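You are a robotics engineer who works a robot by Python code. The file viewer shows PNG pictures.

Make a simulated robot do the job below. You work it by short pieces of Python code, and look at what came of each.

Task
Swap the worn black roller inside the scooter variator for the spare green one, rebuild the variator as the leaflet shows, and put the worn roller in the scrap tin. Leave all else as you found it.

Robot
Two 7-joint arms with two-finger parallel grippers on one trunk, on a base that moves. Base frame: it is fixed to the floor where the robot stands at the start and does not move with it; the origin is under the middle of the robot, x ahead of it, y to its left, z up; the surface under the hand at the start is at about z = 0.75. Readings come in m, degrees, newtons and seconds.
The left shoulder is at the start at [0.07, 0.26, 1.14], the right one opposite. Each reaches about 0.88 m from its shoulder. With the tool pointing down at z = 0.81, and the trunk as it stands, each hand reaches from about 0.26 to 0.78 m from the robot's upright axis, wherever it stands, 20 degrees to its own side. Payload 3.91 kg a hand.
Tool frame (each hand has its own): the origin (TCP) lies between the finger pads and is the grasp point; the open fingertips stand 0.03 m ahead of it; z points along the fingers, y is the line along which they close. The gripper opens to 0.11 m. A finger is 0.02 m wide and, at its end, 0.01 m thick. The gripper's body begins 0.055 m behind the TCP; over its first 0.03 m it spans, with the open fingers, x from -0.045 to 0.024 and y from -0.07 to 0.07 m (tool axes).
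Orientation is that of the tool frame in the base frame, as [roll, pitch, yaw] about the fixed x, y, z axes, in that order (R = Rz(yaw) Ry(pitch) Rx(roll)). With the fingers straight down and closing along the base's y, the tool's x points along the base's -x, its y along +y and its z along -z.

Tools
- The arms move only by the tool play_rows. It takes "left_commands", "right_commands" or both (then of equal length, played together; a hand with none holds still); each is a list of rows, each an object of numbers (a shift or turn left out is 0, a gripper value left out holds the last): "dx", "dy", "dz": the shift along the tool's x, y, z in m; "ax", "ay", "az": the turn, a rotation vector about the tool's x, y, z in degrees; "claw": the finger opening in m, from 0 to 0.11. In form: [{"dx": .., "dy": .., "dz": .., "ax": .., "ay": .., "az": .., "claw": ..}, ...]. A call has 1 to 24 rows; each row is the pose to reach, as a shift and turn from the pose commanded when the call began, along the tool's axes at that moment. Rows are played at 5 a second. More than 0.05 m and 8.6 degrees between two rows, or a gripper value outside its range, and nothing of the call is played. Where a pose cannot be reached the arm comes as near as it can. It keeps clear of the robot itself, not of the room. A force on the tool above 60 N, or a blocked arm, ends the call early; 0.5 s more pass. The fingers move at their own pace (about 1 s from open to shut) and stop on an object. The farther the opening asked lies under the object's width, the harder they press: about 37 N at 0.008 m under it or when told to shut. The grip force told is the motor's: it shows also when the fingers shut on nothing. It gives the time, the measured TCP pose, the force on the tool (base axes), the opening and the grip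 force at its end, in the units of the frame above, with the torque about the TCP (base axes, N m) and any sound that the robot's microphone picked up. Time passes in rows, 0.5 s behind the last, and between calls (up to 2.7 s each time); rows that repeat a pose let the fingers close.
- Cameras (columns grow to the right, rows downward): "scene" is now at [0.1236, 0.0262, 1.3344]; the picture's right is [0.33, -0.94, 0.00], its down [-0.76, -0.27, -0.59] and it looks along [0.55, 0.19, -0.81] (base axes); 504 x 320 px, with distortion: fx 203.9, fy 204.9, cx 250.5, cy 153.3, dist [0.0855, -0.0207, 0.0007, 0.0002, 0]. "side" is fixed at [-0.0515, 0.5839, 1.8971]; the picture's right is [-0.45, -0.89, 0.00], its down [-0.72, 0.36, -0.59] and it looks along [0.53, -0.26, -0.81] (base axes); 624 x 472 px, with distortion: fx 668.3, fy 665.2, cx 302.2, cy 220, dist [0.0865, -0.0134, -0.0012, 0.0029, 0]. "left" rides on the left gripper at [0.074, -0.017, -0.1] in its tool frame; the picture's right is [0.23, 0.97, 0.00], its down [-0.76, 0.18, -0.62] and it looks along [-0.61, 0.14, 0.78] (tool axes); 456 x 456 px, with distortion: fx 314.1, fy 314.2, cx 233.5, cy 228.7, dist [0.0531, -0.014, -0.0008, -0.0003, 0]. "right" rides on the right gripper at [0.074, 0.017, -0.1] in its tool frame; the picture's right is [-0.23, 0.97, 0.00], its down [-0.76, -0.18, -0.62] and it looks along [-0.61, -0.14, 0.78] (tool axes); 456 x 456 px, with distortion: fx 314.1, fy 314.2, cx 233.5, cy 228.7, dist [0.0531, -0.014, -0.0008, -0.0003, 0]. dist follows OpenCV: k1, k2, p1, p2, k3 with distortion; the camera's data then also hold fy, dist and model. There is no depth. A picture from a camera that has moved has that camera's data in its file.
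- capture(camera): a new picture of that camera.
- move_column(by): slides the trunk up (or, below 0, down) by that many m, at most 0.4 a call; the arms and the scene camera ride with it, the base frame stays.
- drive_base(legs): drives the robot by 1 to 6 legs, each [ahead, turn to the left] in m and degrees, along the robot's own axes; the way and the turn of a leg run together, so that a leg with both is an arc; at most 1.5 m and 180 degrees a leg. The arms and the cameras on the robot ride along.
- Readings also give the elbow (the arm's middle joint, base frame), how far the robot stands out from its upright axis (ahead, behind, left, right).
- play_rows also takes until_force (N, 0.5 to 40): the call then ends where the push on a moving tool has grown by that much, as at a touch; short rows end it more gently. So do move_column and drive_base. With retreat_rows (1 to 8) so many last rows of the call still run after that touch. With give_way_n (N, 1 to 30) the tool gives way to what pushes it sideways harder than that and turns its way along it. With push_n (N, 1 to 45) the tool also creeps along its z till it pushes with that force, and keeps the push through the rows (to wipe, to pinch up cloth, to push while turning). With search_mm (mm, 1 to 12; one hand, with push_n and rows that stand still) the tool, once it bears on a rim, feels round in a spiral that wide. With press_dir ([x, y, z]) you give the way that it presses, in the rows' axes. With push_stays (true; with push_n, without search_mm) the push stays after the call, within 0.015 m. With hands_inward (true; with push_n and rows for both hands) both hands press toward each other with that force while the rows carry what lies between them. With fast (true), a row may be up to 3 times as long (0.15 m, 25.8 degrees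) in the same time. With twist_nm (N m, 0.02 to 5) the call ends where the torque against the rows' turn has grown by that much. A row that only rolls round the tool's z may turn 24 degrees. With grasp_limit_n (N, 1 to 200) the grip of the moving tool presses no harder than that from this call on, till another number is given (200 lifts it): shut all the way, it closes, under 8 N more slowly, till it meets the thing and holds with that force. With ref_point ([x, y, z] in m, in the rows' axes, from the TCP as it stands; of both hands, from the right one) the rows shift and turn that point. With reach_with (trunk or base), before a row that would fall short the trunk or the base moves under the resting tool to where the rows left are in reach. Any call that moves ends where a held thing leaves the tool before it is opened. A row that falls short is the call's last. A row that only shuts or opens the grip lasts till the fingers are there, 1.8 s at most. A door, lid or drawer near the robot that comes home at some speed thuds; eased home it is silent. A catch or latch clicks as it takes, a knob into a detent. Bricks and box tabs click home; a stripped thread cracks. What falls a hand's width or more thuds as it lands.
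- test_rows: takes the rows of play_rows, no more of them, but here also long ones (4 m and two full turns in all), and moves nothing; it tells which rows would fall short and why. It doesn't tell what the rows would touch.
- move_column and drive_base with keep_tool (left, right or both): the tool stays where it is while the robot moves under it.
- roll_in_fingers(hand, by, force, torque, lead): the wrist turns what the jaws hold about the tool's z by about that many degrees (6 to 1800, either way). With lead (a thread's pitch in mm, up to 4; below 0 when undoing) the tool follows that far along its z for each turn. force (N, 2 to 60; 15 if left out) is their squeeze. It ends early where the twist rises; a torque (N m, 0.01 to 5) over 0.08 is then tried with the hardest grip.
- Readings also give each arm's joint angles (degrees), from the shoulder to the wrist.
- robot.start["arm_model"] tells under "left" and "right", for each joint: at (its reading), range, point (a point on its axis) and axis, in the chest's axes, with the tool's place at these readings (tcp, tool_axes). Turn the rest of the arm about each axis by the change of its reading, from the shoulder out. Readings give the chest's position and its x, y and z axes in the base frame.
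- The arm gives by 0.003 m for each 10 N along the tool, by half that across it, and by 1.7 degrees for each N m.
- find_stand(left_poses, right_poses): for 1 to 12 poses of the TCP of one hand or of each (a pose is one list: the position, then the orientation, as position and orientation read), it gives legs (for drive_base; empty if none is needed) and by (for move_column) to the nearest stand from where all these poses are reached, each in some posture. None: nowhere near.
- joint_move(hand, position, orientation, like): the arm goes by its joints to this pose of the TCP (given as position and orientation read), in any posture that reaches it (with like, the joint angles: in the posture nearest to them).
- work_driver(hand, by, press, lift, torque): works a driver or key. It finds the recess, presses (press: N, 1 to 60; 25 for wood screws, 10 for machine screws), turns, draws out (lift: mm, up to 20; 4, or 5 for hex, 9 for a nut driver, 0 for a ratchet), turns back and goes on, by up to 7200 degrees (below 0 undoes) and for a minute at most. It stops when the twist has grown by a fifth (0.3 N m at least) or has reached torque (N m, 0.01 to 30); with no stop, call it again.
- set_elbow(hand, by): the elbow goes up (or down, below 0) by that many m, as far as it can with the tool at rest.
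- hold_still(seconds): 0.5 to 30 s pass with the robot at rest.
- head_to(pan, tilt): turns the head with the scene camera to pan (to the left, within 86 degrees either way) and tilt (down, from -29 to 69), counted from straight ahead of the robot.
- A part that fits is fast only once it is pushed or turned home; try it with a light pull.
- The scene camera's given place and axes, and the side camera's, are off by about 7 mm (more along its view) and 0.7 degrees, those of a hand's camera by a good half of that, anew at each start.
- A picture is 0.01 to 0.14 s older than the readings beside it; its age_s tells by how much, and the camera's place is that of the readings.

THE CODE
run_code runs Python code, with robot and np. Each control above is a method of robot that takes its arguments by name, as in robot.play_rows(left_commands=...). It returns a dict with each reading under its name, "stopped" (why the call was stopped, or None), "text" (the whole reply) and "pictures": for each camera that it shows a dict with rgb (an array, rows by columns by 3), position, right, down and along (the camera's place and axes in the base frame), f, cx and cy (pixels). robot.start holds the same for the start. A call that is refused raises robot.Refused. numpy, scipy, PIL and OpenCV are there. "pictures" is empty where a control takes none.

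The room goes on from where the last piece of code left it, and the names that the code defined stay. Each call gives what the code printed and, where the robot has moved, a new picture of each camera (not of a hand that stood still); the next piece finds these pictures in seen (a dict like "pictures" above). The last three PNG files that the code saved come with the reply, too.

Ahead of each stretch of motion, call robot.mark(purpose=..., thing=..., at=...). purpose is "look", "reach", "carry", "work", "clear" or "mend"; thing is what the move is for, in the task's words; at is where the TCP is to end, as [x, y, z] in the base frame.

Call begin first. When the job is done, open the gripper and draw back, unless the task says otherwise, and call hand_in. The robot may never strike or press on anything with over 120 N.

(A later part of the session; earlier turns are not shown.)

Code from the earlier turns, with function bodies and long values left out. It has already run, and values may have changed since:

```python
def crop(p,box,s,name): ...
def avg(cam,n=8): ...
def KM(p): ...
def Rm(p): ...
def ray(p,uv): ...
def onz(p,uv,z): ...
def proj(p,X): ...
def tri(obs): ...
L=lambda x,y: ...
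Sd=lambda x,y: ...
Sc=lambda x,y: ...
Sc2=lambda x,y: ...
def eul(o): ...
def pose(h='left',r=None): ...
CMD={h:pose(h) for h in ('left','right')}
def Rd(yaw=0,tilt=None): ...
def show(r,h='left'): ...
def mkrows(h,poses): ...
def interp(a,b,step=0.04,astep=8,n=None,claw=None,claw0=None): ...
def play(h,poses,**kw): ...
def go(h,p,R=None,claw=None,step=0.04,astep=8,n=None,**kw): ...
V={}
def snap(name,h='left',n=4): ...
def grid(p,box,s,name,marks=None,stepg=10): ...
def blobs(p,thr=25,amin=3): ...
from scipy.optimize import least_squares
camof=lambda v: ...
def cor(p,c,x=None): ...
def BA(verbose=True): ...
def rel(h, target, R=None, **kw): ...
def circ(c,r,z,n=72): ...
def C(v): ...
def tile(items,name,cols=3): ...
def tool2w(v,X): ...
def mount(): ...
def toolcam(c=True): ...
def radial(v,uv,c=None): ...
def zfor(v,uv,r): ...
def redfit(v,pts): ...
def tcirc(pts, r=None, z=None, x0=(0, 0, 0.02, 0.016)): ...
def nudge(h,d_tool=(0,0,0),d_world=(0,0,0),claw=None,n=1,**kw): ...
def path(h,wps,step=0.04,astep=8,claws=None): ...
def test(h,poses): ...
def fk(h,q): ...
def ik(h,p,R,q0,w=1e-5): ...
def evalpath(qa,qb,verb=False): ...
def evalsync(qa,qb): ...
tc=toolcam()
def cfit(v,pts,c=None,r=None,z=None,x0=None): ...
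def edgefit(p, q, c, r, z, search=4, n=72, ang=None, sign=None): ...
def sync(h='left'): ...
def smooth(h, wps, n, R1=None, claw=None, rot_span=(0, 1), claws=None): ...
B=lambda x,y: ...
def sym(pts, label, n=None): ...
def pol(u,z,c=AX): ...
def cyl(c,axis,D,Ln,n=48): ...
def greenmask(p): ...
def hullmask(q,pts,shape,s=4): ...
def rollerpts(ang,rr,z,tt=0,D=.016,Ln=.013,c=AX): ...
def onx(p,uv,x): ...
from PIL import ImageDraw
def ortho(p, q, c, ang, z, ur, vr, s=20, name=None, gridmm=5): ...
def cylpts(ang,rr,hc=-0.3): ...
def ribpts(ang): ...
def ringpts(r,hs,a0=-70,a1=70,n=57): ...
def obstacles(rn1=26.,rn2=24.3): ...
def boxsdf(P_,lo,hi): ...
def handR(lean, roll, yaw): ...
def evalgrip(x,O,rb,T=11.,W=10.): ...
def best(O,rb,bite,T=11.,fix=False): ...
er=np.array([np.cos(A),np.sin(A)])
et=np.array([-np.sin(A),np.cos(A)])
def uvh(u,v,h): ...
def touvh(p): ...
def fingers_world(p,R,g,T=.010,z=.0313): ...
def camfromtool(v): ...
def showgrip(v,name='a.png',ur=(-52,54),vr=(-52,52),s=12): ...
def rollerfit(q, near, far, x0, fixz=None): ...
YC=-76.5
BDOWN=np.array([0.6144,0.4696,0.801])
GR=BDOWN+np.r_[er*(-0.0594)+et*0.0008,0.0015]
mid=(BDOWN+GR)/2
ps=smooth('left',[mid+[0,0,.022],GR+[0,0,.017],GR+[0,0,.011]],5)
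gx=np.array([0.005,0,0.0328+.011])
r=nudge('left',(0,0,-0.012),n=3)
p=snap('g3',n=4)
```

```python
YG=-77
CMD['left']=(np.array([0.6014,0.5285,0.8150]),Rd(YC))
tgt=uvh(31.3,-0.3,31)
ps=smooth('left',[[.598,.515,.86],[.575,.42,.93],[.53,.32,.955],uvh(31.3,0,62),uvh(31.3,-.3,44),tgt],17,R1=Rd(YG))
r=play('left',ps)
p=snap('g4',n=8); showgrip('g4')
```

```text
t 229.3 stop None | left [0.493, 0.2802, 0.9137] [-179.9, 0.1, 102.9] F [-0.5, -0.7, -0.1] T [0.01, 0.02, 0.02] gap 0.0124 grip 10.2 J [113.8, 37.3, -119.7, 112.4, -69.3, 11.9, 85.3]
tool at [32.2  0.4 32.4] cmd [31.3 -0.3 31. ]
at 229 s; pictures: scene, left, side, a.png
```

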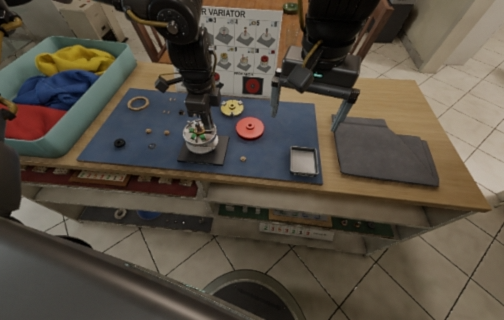

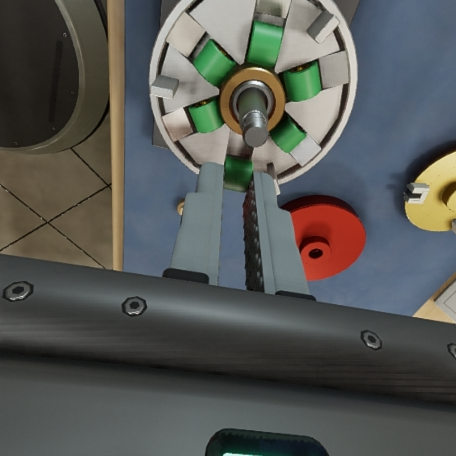

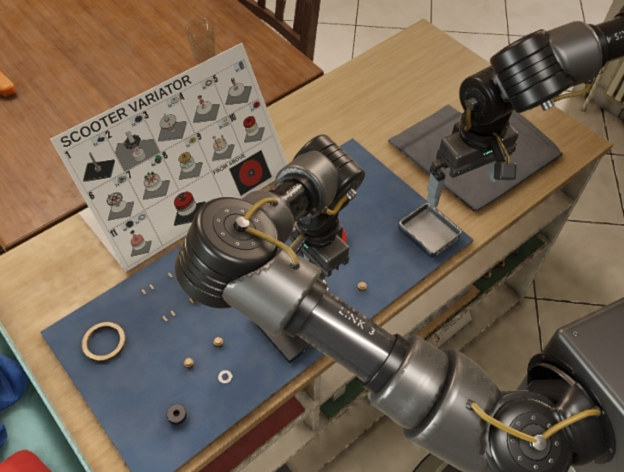

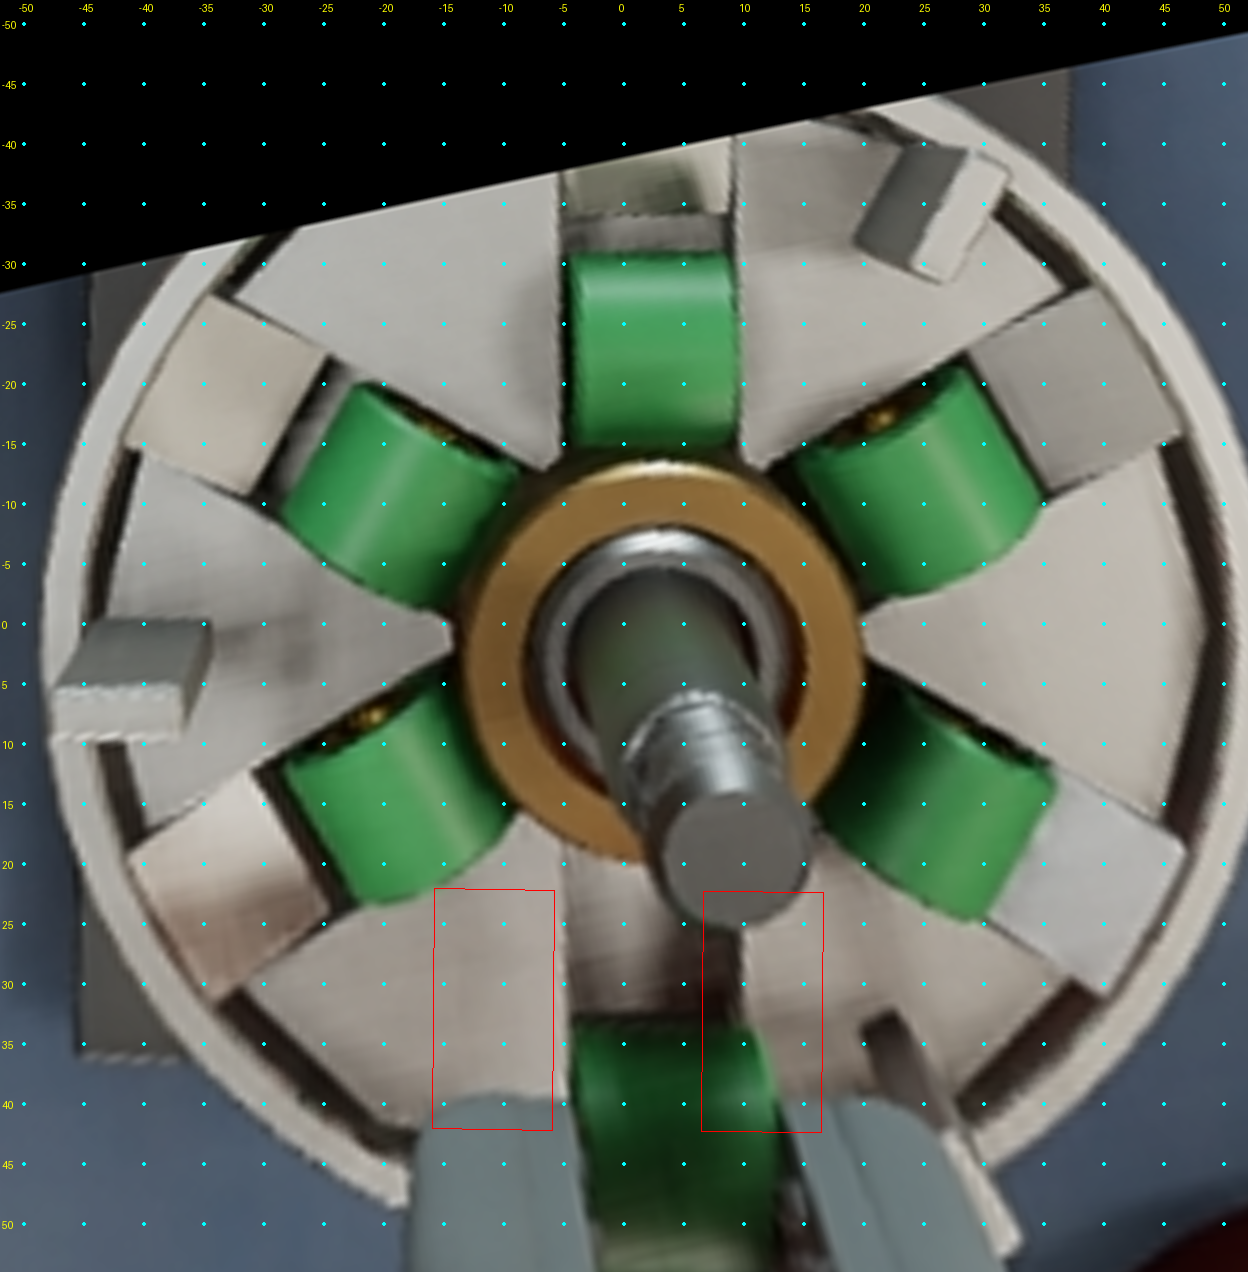

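```python
r=play('left',[(uvh(31,0,25),Rd(YG),None),(uvh(30.6,0.6,19),Rd(YG),None),(uvh(30.4,1.1,15),Rd(YG),None),(uvh(30.4,1.1,14),Rd(YG),None)],until_force=2.5)
p=snap('g5',n=8); showgrip('g5')
```

```text
t 230.5 stop None | left [0.4932, 0.2822, 0.8956] [-179.9, 0.1, 102.9] F [0.0, -0.3, 0.0] T [0.0, 0.0, 0.0] gap 0.0124 grip 10.9 J [111.6, 37.4, -120.2, 111.8, -68.4, 9.9, 84.6]
tool at [30.3  1.1 14.3] cmd [30.4  1.1 14. ]
at 231 s; pictures: scene, left, side, a.png
```

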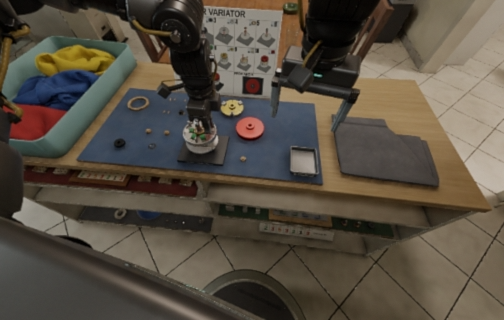

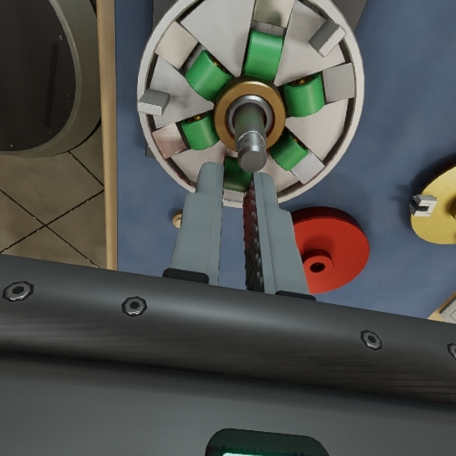

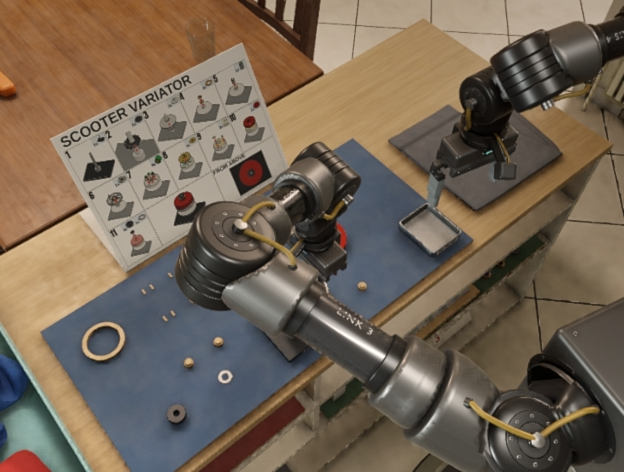

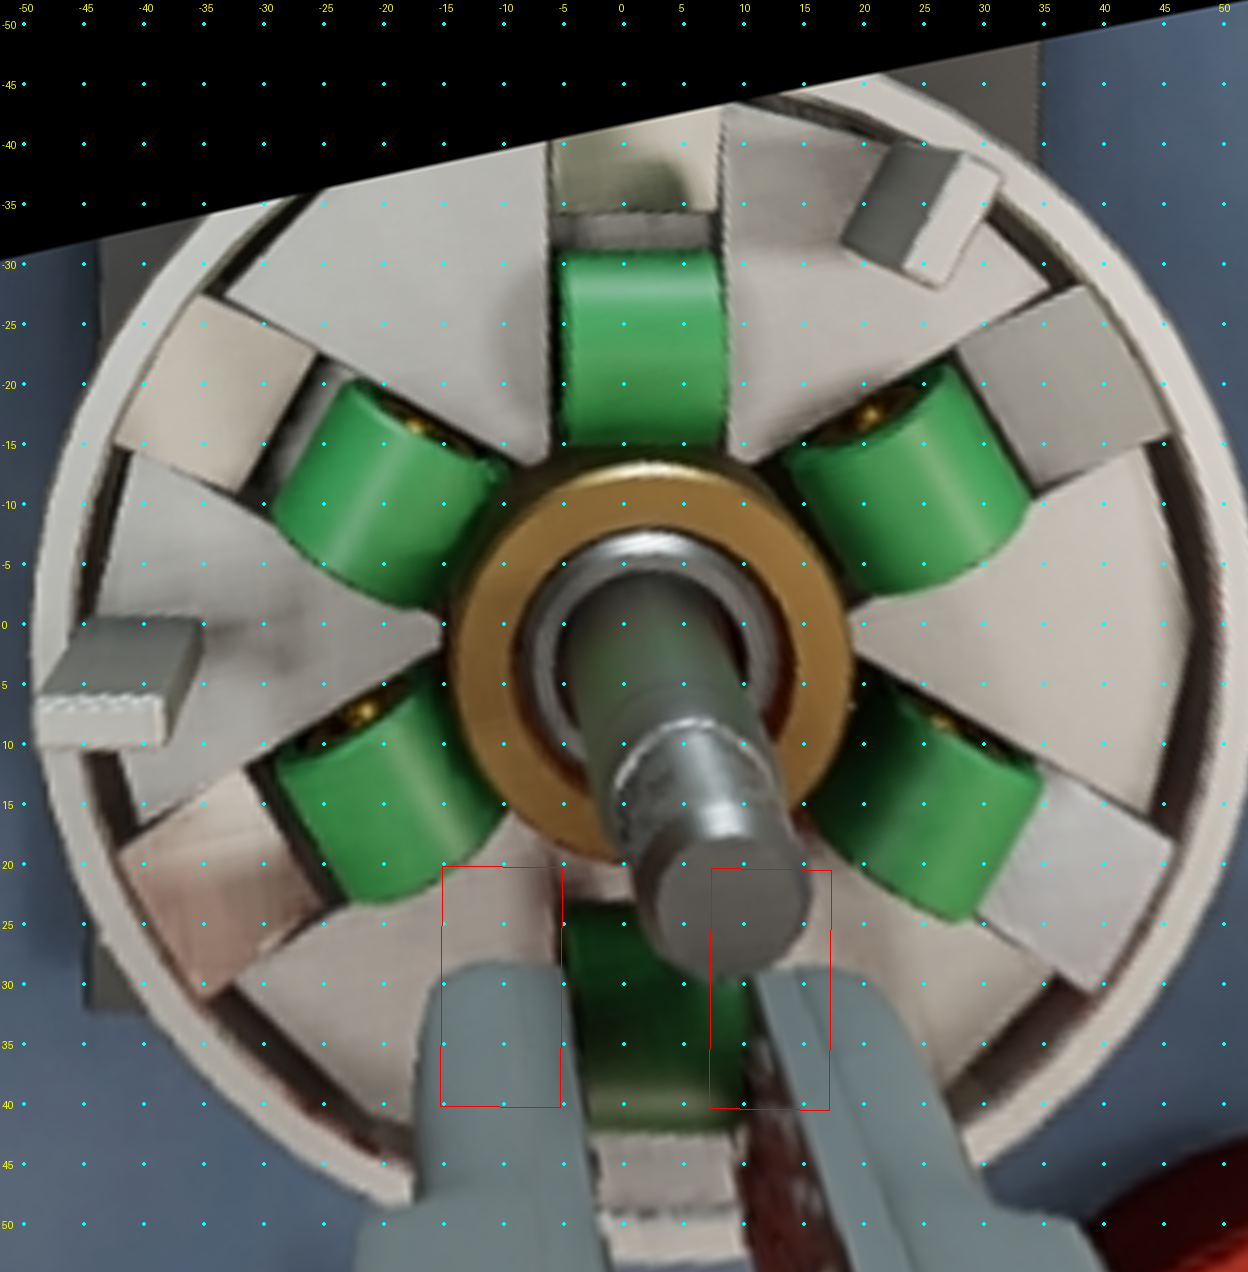

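```python
ps=[(uvh(30.4,1.6,13.3),Rd(YG),None)]+[(uvh(30.4,1.6,h),Rd(YG),None) for h in (12,10.5,9,7.5,6,4.5,3,2)]
r=play('left',ps,until_force=2.5)
p=snap('g6',n=8); showgrip('g6')
```

```text
t 233.0 stop stopped in row 9 (left hand): the force on the tool changed by as much as was asked; the commanded pose now lies on the row's line, as far along as the tool got | left [0.492, 0.283, 0.885] [-179.9, 0.0, 102.9] F [-0.2, 0.5, 1.6] T [0.04, 0.03, -0.02] gap 0.0124 grip 11.2 J [110.3, 37.4, -120.4, 111.5, -67.8, 8.6, 84.5]
tool at [29.2  0.1  3.7] cmd [29.2  0.1  3.7]
at 233 s; pictures: scene, left, side, a.png
```

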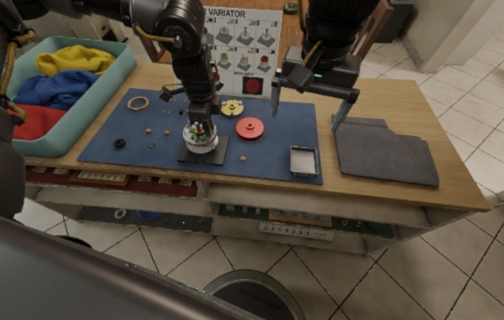

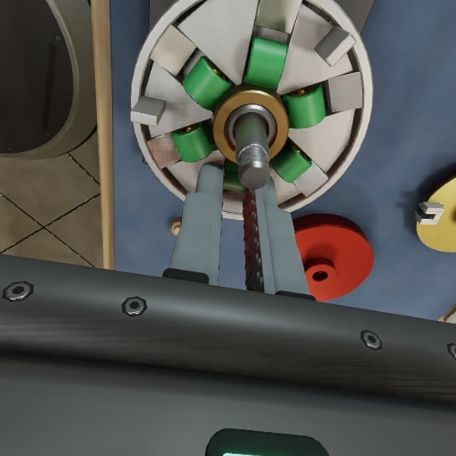

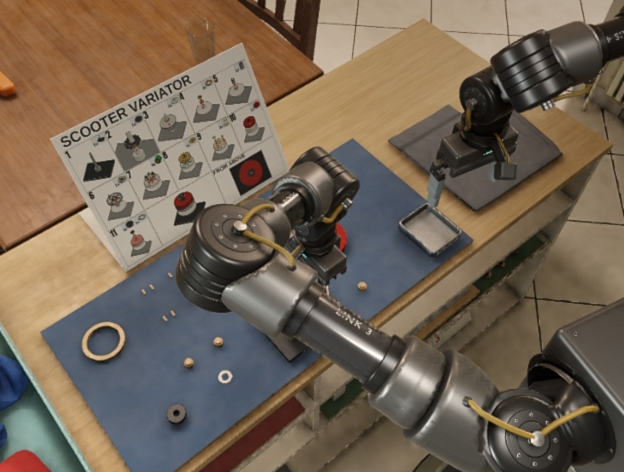

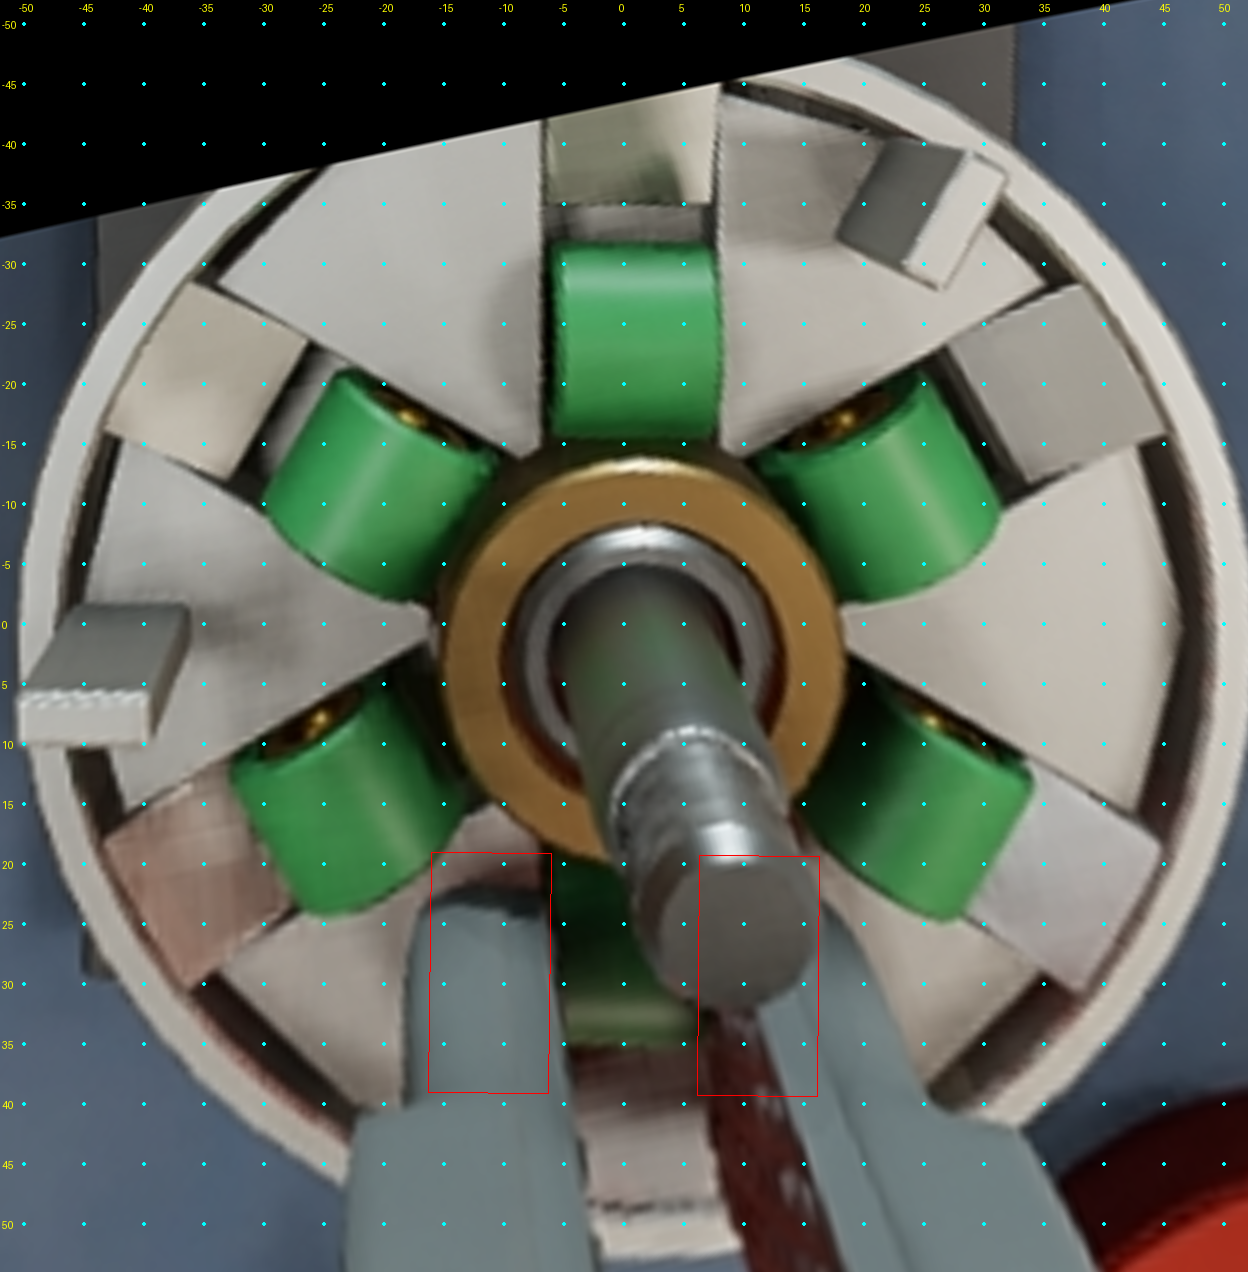

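```python
CMD['left']=(uvh(30.0,1.0,3.7),Rd(YG))
robot.mark(purpose='clear',thing='spare green roller',at=list(uvh(31.5,0,60)))
ps=[(uvh(30.0,1.0,3.9),Rd(YG),0.016),(uvh(30.8,0.5,4.5),Rd(YG),0.016),(uvh(31.3,0.2,7),Rd(YG),0.016),(uvh(31.5,0,11),Rd(YG),0.016),(uvh(31.5,-.5,17),Rd(YG),0.016),(uvh(31.5,-1,27),Rd(YG),0.016),(uvh(31.5,-1,42),Rd(YG),0.016),(uvh(31.5,0,58),Rd(YG),0.016)]
r=play('left',ps)
p=snap('g7',n=8); showgrip('g7')
crop(p,(380,140,456,250),10,'b.png')
```

```text
t 235.2 stop None | left [0.4909, 0.2792, 0.9399] [-179.9, 0.1, 102.9] F [1.1, -0.4, -1.0] T [0.01, 0.03, 0.02] gap 0.0164 grip 0.1 J [116.2, 37.7, -117.4, 112.7, -72.2, 14.9, 85.3]
tool at [32.7 -1.9 58.6] cmd [31.5 -0.  58. ]
at 235 s; pictures: scene, left, side, a.png, b.png
```

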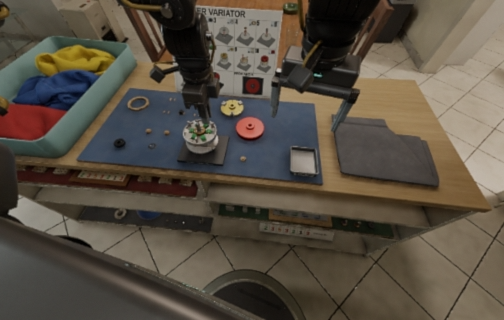

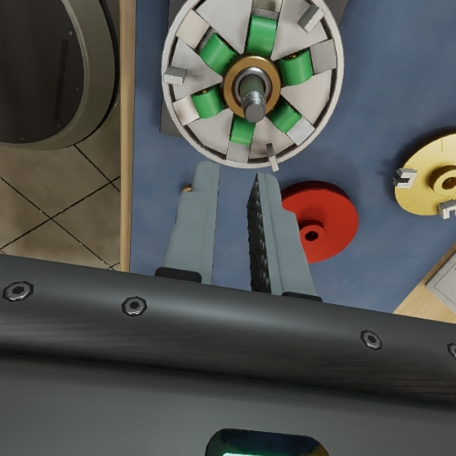

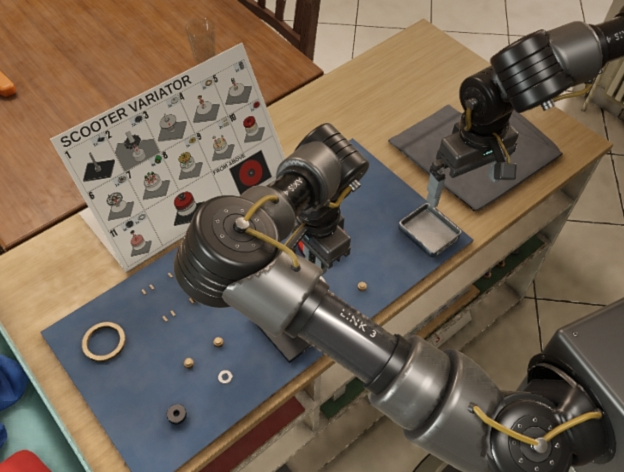

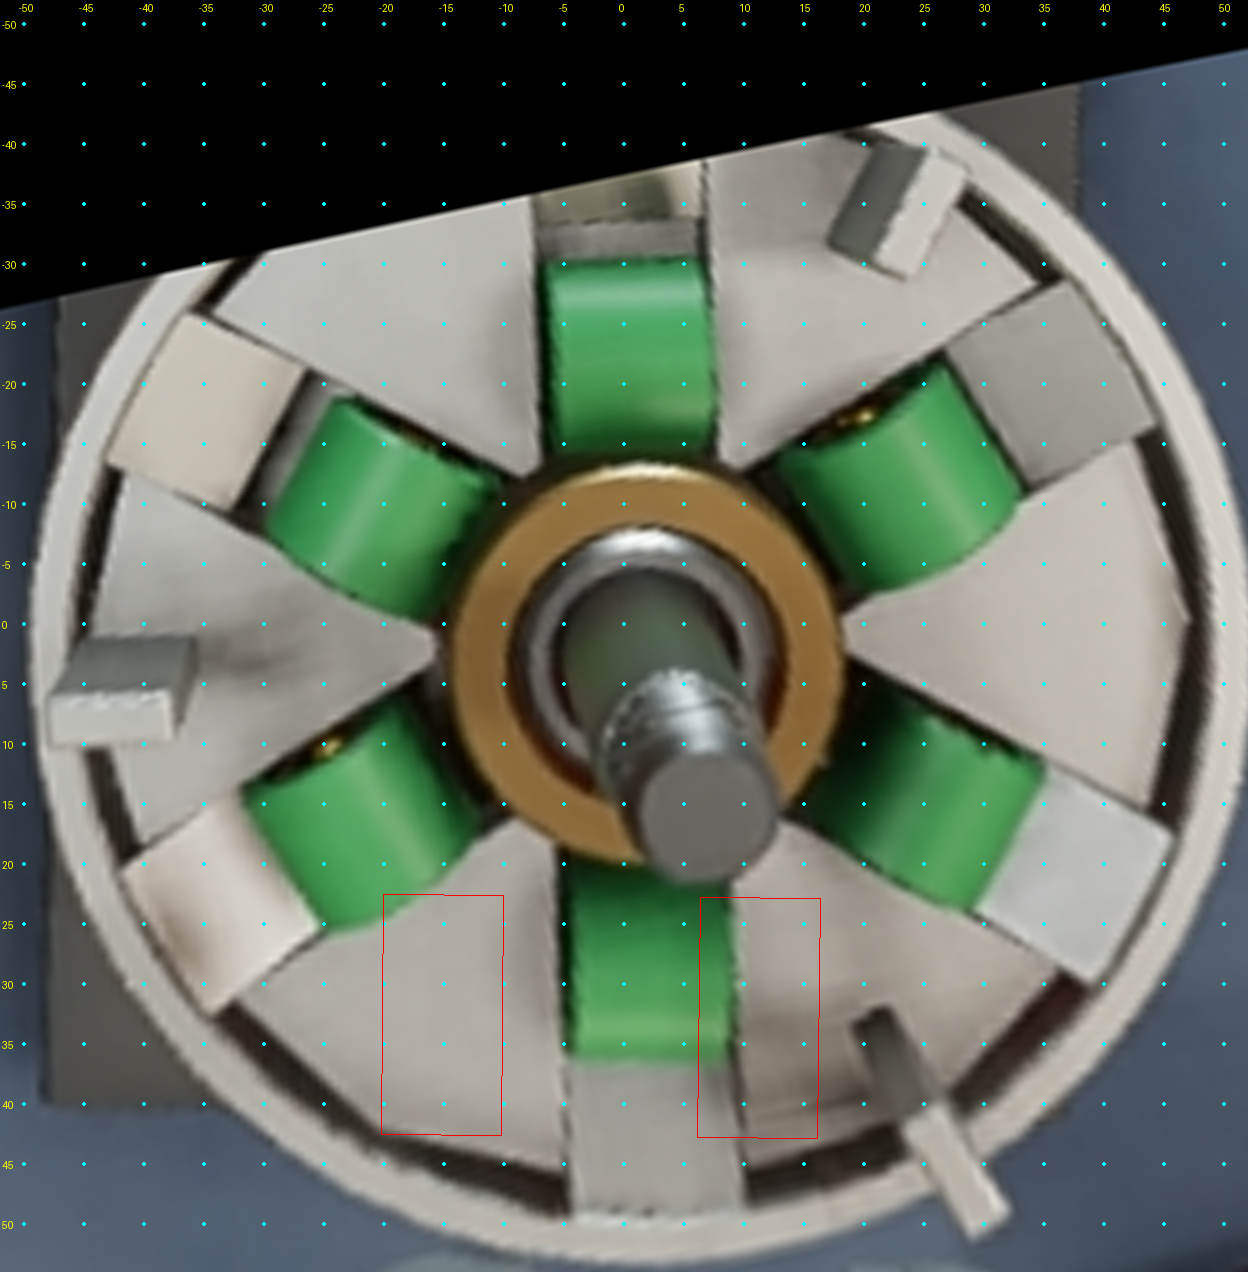

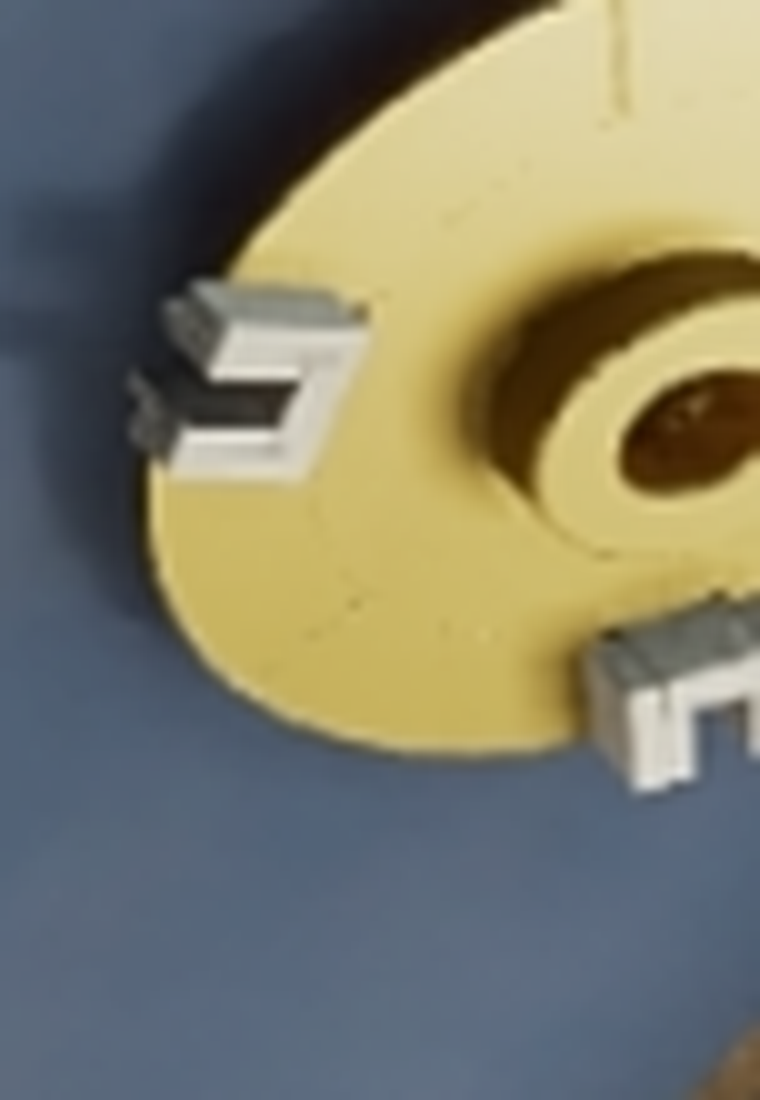

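```python
Bq=lambda x,y:(x/4.5-.5+130,y/4.5-.5+20)
def guides(q,Gs,hub,zt,label=''):
    # hub: pixel points on the hub's top edge; the guides' tops are level with it
    def f(x): return [np.linalg.norm(onz(q,u,zt)[:2]-x[:2])-x[2] for u in hub]
    m=np.mean([onz(q,u,zt)[:2] for u in hub],0); s=least_squares(f,[*m,.014],x_scale=.001); c=s.x[:2]; print(label,'hub',s.x,np.round(s.fun*1000,1))
    for G in Gs:
        X=np.array([onz(q,u,zt)[:2]-c for u in G]); m=X.mean(0); a=np.arctan2(m[1],m[0]); e=np.array([[np.cos(a),np.sin(a)],[-np.sin(a),np.cos(a)]])
        print('  ang',np.degrees(a).round(1),'r',(np.linalg.norm(m)*1000).round(1),((X@e.T)*1000).round(1).tolist())
    return c
p=V['r10']
tile([(p,(145,90,200,145),9),(p,(270,100,325,155),9),(p,(200,185,255,240),9),(p,(203,128,263,188),8.2)],'a.png',cols=2)
```

```text
at 235 s; pictures: a.png
```

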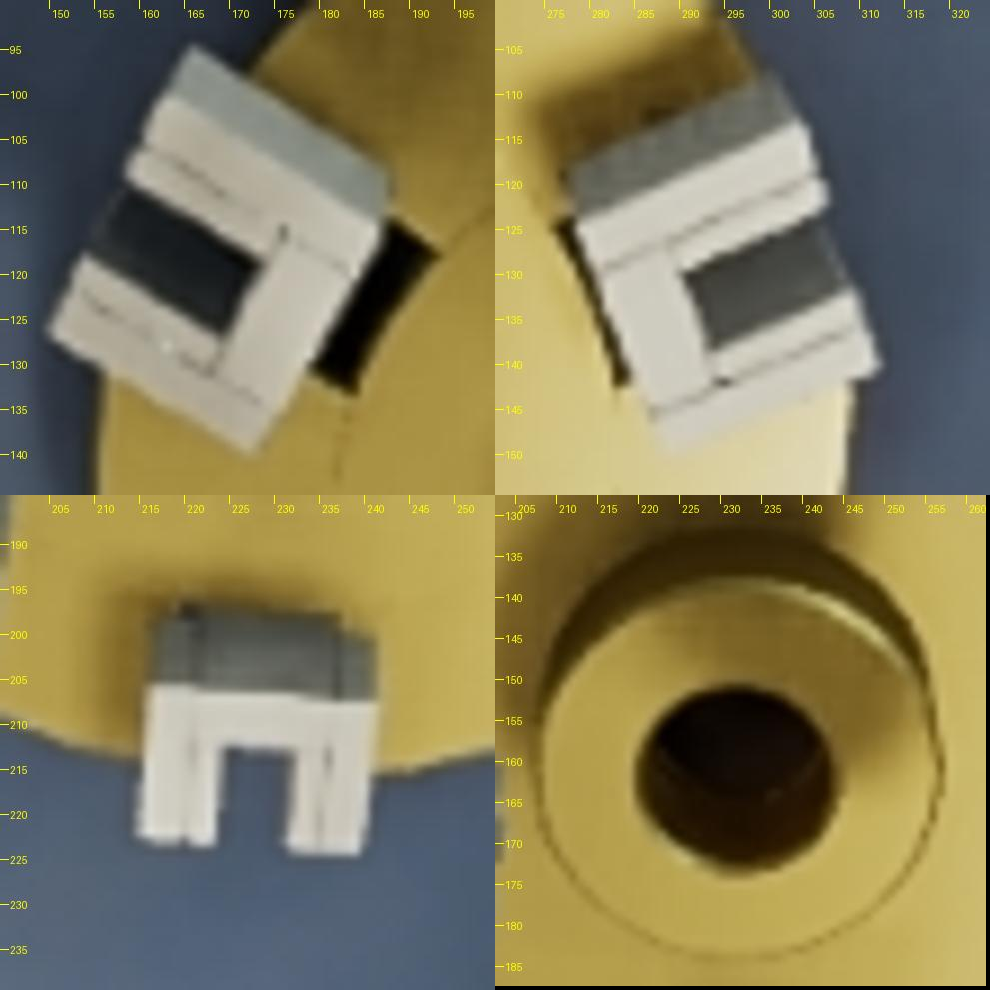

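```python
G1=[(162.8,100),(187,114.6),(172.6,140.3),(149.6,126.2)]; S1_=[(158.5,109.7),(173.6,118.6),(168.7,127.3),(153.8,118)]
G2=[(278.3,124.3),(303.8,113),(312.5,140),(288.7,150.5)]; S2_=[(290.2,130),(306.6,122.7),(309,131.7),(293.5,139)]
G3=[(216,205.6),(241.5,207.6),(239.5,224.6),(214.7,223)]; S3_=[(224.3,212.3),(232.3,212.8),(231.3,224.2),(223.4,223.6)]
HUB=[(232,137.7),(232,184.3),(207.3,161),(257,161)]
for zt in (.782,.784,.786):
    c=guides(camfromtool('r10'),[G1,G2,G3,S1_,S2_,S3_],HUB,zt,zt)
ortho(V['r10'],camfromtool('r10'),guides(camfromtool('r10'),[],HUB,.784),-40,.784,(-55,55),(-55,55),10,'a.png');
```

```text
0.782 hub [0.7029 0.3005 0.0138] [ 0.1  0.1 -0.1 -0.1]
  ang -158.7 r 39.5 [[46.1, -7.4], [33.2, -8.2], [32.8, 7.7], [45.8, 7.9]]
  ang 83.1 r 37.0 [[30.4, 8.1], [43.8, 7.5], [43.4, -7.9], [30.2, -7.7]]
  ang -37.9 r 36.3 [[29.5, -7.7], [29.8, 7.9], [43.0, 7.8], [42.9, -8.0]]
  ang -158.4 r 41.7 [[45.8, -2.4], [37.7, -2.8], [37.7, 2.6], [45.9, 2.6]]
  ang 82.8 r 39.0 [[34.8, 2.7], [43.5, 2.5], [43.2, -2.5], [34.7, -2.6]]
  ang -37.8 r 38.6 [[34.1, -2.5], [34.1, 2.5], [43.1, 2.5], [42.9, -2.6]]
0.784 hub [0.7021 0.301  0.0137] [ 0.1  0.1 -0.1 -0.1]
  ang -158.7 r 39.0 [[45.5, -7.4], [32.8, -8.1], [32.4, 7.6], [45.2, 7.8]]
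  ang 83.1 r 36.5 [[30.0, 8.0], [43.2, 7.4], [42.8, -7.8], [29.9, -7.6]]
  ang -37.9 r 35.8 [[29.1, -7.6], [29.4, 7.8], [42.5, 7.7], [42.3, -7.9]]
  ang -158.4 r 41.2 [[45.2, -2.4], [37.2, -2.8], [37.2, 2.5], [45.3, 2.6]]
  ang 82.8 r 38.5 [[34.4, 2.7], [42.9, 2.5], [42.6, -2.5], [34.3, -2.6]]
  ang -37.8 r 38.1 [[33.7, -2.4], [33.7, 2.5], [42.5, 2.5], [42.4, -2.5]]
0.786 hub [0.7013 0.3016 0.0135] [ 0.1  0.1 -0.1 -0.1]
  ang -158.7 r 38.5 [[45.0, -7.3], [32.4, -8.0], [31.9, 7.5], [44.6, 7.7]]
  ang 83.1 r 36.0 [[29.7, 7.9], [42.7, 7.3], [42.3, -7.7], [29.5, -7.5]]
  ang -37.9 r 35.4 [[28.7, -7.5], [29.1, 7.7], [41.9, 7.6], [41.8, -7.8]]
  ang -158.4 r 40.7 [[44.6, -2.3], [36.7, -2.7], [36.7, 2.5], [44.7, 2.6]]
  ang 82.8 r 38.1 [[33.9, 2.6], [42.4, 2.4], [42.1, -2.5], [33.8, -2.6]]
  ang -37.8 r 37.6 [[33.2, -2.4], [33.3, 2.4], [42.0, 2.4], [41.9, -2.5]]
 hub [0.7021 0.301  0.0137] [ 0.1  0.1 -0.1 -0.1]
at 235 s; pictures: a.png
```

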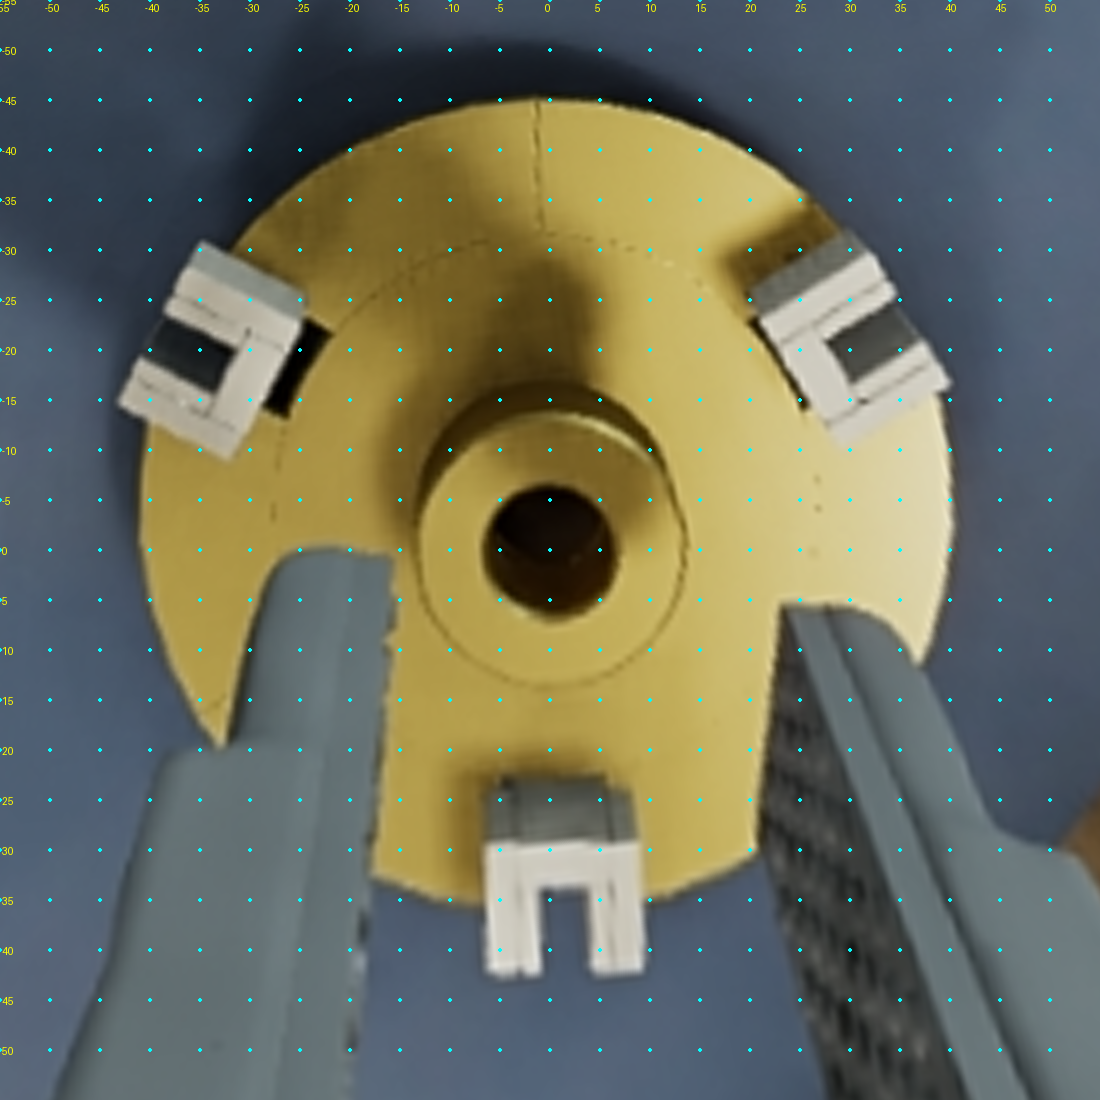

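```python
PC=np.array([0.7029,0.3006]); aG=np.radians(-158.2); eg=np.array([np.cos(aG),np.sin(aG)]); YM=-68.2
def gp(rr,z): return np.r_[PC+eg*rr/1000,z]
robot.mark(purpose='mend',thing='ramp plate guide',at=list(gp(62.5,.808)))
CMD['left']=(uvh(32,-.8,58.3),Rd(YG))
ps=smooth('left',[[.54,.278,.942],[.61,.276,.90],gp(70,.845),gp(70,.822)],11,R1=Rd(YM))
r=play('left',ps)
p=snap('m1',n=8)
def showplate(v,name='a.png',z=.783,c=None,ang=-68.2,ur=(-50,50),vr=(-100,50),s=9):
    c=PC if c is None else c
    q=camfromtool(v); im=ortho(V[v],q,c,ang,z,ur,vr,s); d=ImageDraw.Draw(im)
    e=np.array([np.cos(np.radians(ang)),np.sin(np.radians(ang))]);t=np.array([-e[1],e[0]])
    for cc in fingers_world(V[v]['tp'],V[v]['tR'],V[v]['gap'],T=.0105):
        P_=[(((x[:2]-c)@t*1000-vr[0])*s,((x[:2]-c)@e*1000-ur[0])*s) for x in cc]; d.line(P_+[P_[0]],fill='red')
    im.save(name)
showplate('m1')
```

```text
t 237.8 stop None | left [0.6382, 0.2748, 0.823] [179.9, -0.2, 111.8] F [0.8, 0.0, 0.0] T [0.02, 0.02, -0.02] gap 0.0164 grip 0.0 J [99.1, 20.2, -126.1, 66.7, -62.4, 20.2, 70.5]
at 238 s; pictures: scene, left, side, a.png
```

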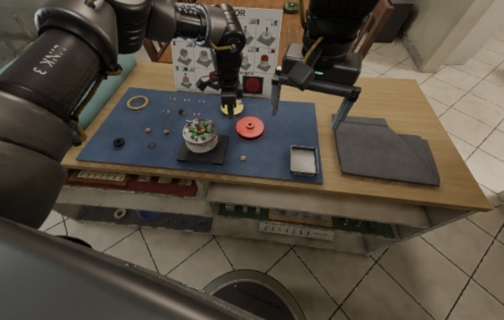

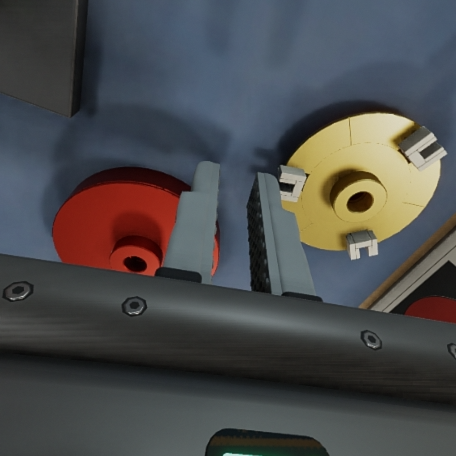

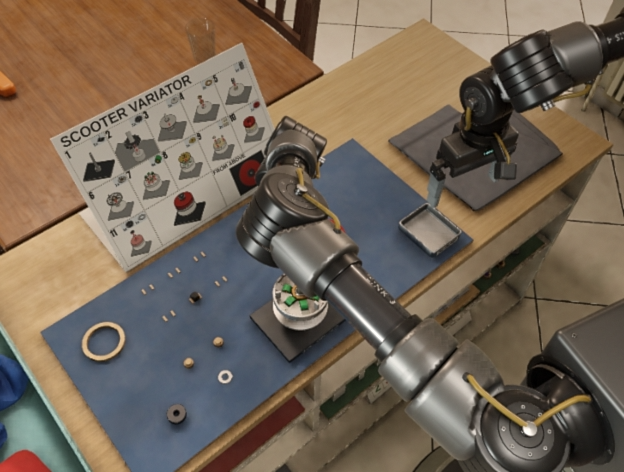

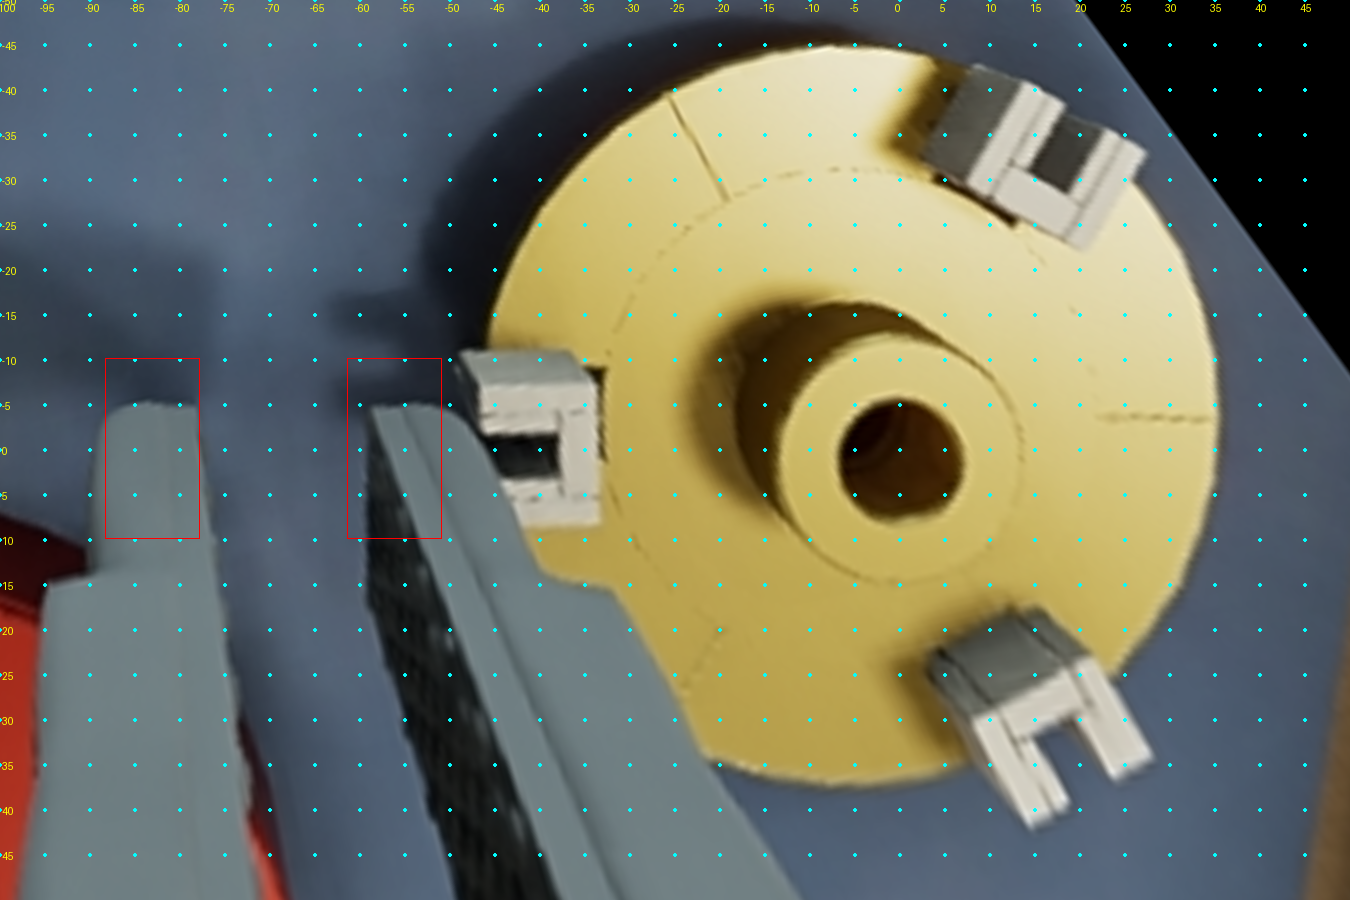

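```python
off=np.r_[np.array([np.cos(np.radians(YM)),np.sin(np.radians(YM))])*0.0006,0]
ps=[(gp(rr,z)+off,Rd(YM),None) for rr,z in ((70,.816),(69.5,.810),(68,.8075),(66,.8072),(64.5,.8072),(63.3,.8072),(62.8,.8072))]
r=play('left',ps)
p=snap('m2',n=8); showplate('m2')
```

```text
t 239.4 stop None | left [0.6453, 0.2776, 0.8069] [179.9, -0.2, 111.8] F [-0.3, 0.3, 1.9] T [-0.02, -0.01, 0.0] gap 0.0164 grip 0.1 J [97.1, 19.0, -126.7, 63.1, -61.5, 20.8, 68.9]
at 239 s; pictures: scene, left, side, a.png
```

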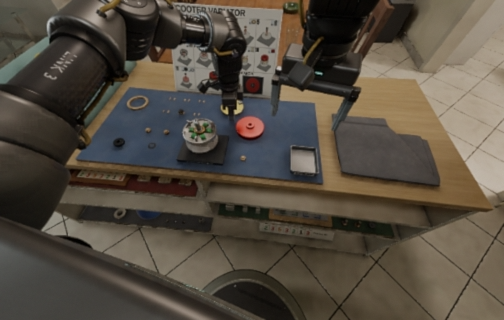

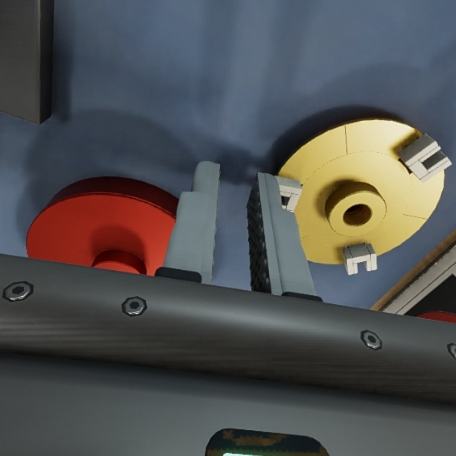

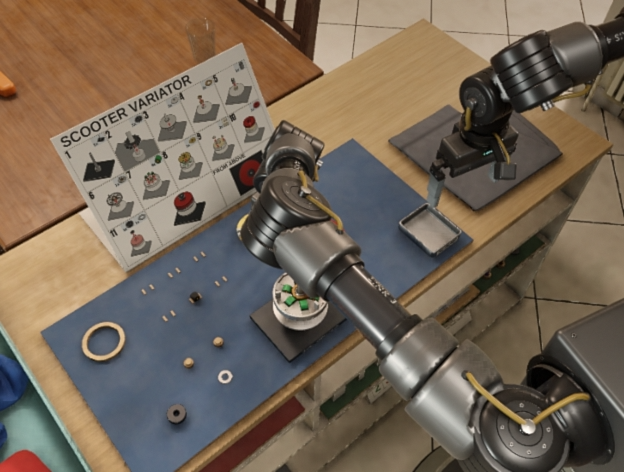

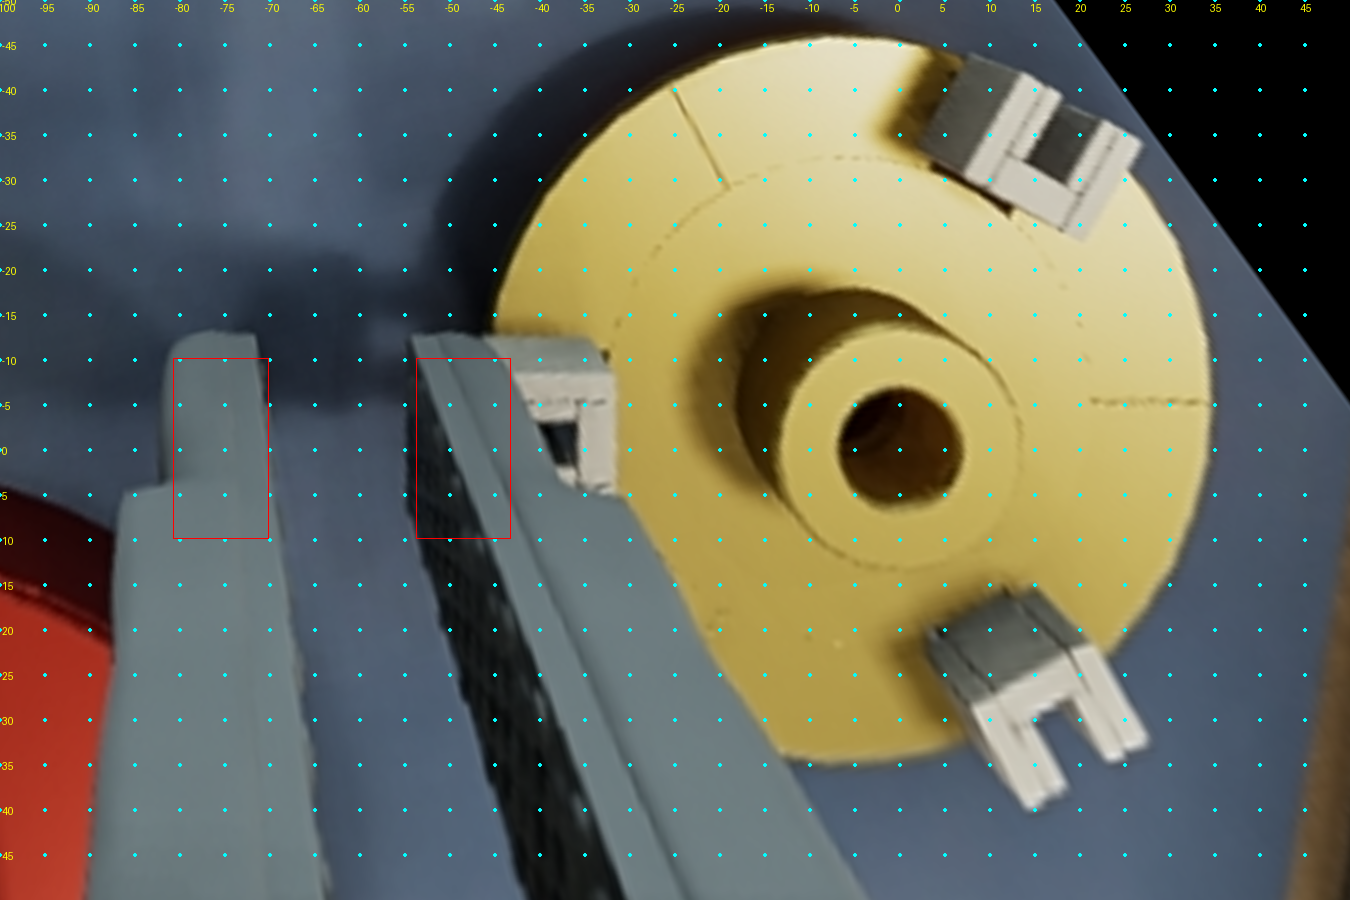

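```python
ps=[(gp(rr,z)+off,Rd(YM),None) for rr,z in ((62.0,.8074),(61.5,.8074))]
r=play('left',ps)
p=snap('m3',n=8); showplate('m3')
```

```text
t 239.9 stop None | left [0.647, 0.2781, 0.8079] [179.8, -0.2, 111.6] F [0.4, 0.3, 0.3] T [-0.01, 0.02, -0.02] gap 0.0164 grip 0.1 J [97.0, 18.9, -126.9, 62.6, -61.5, 21.0, 68.6]
at 240 s; pictures: scene, side, a.png
```

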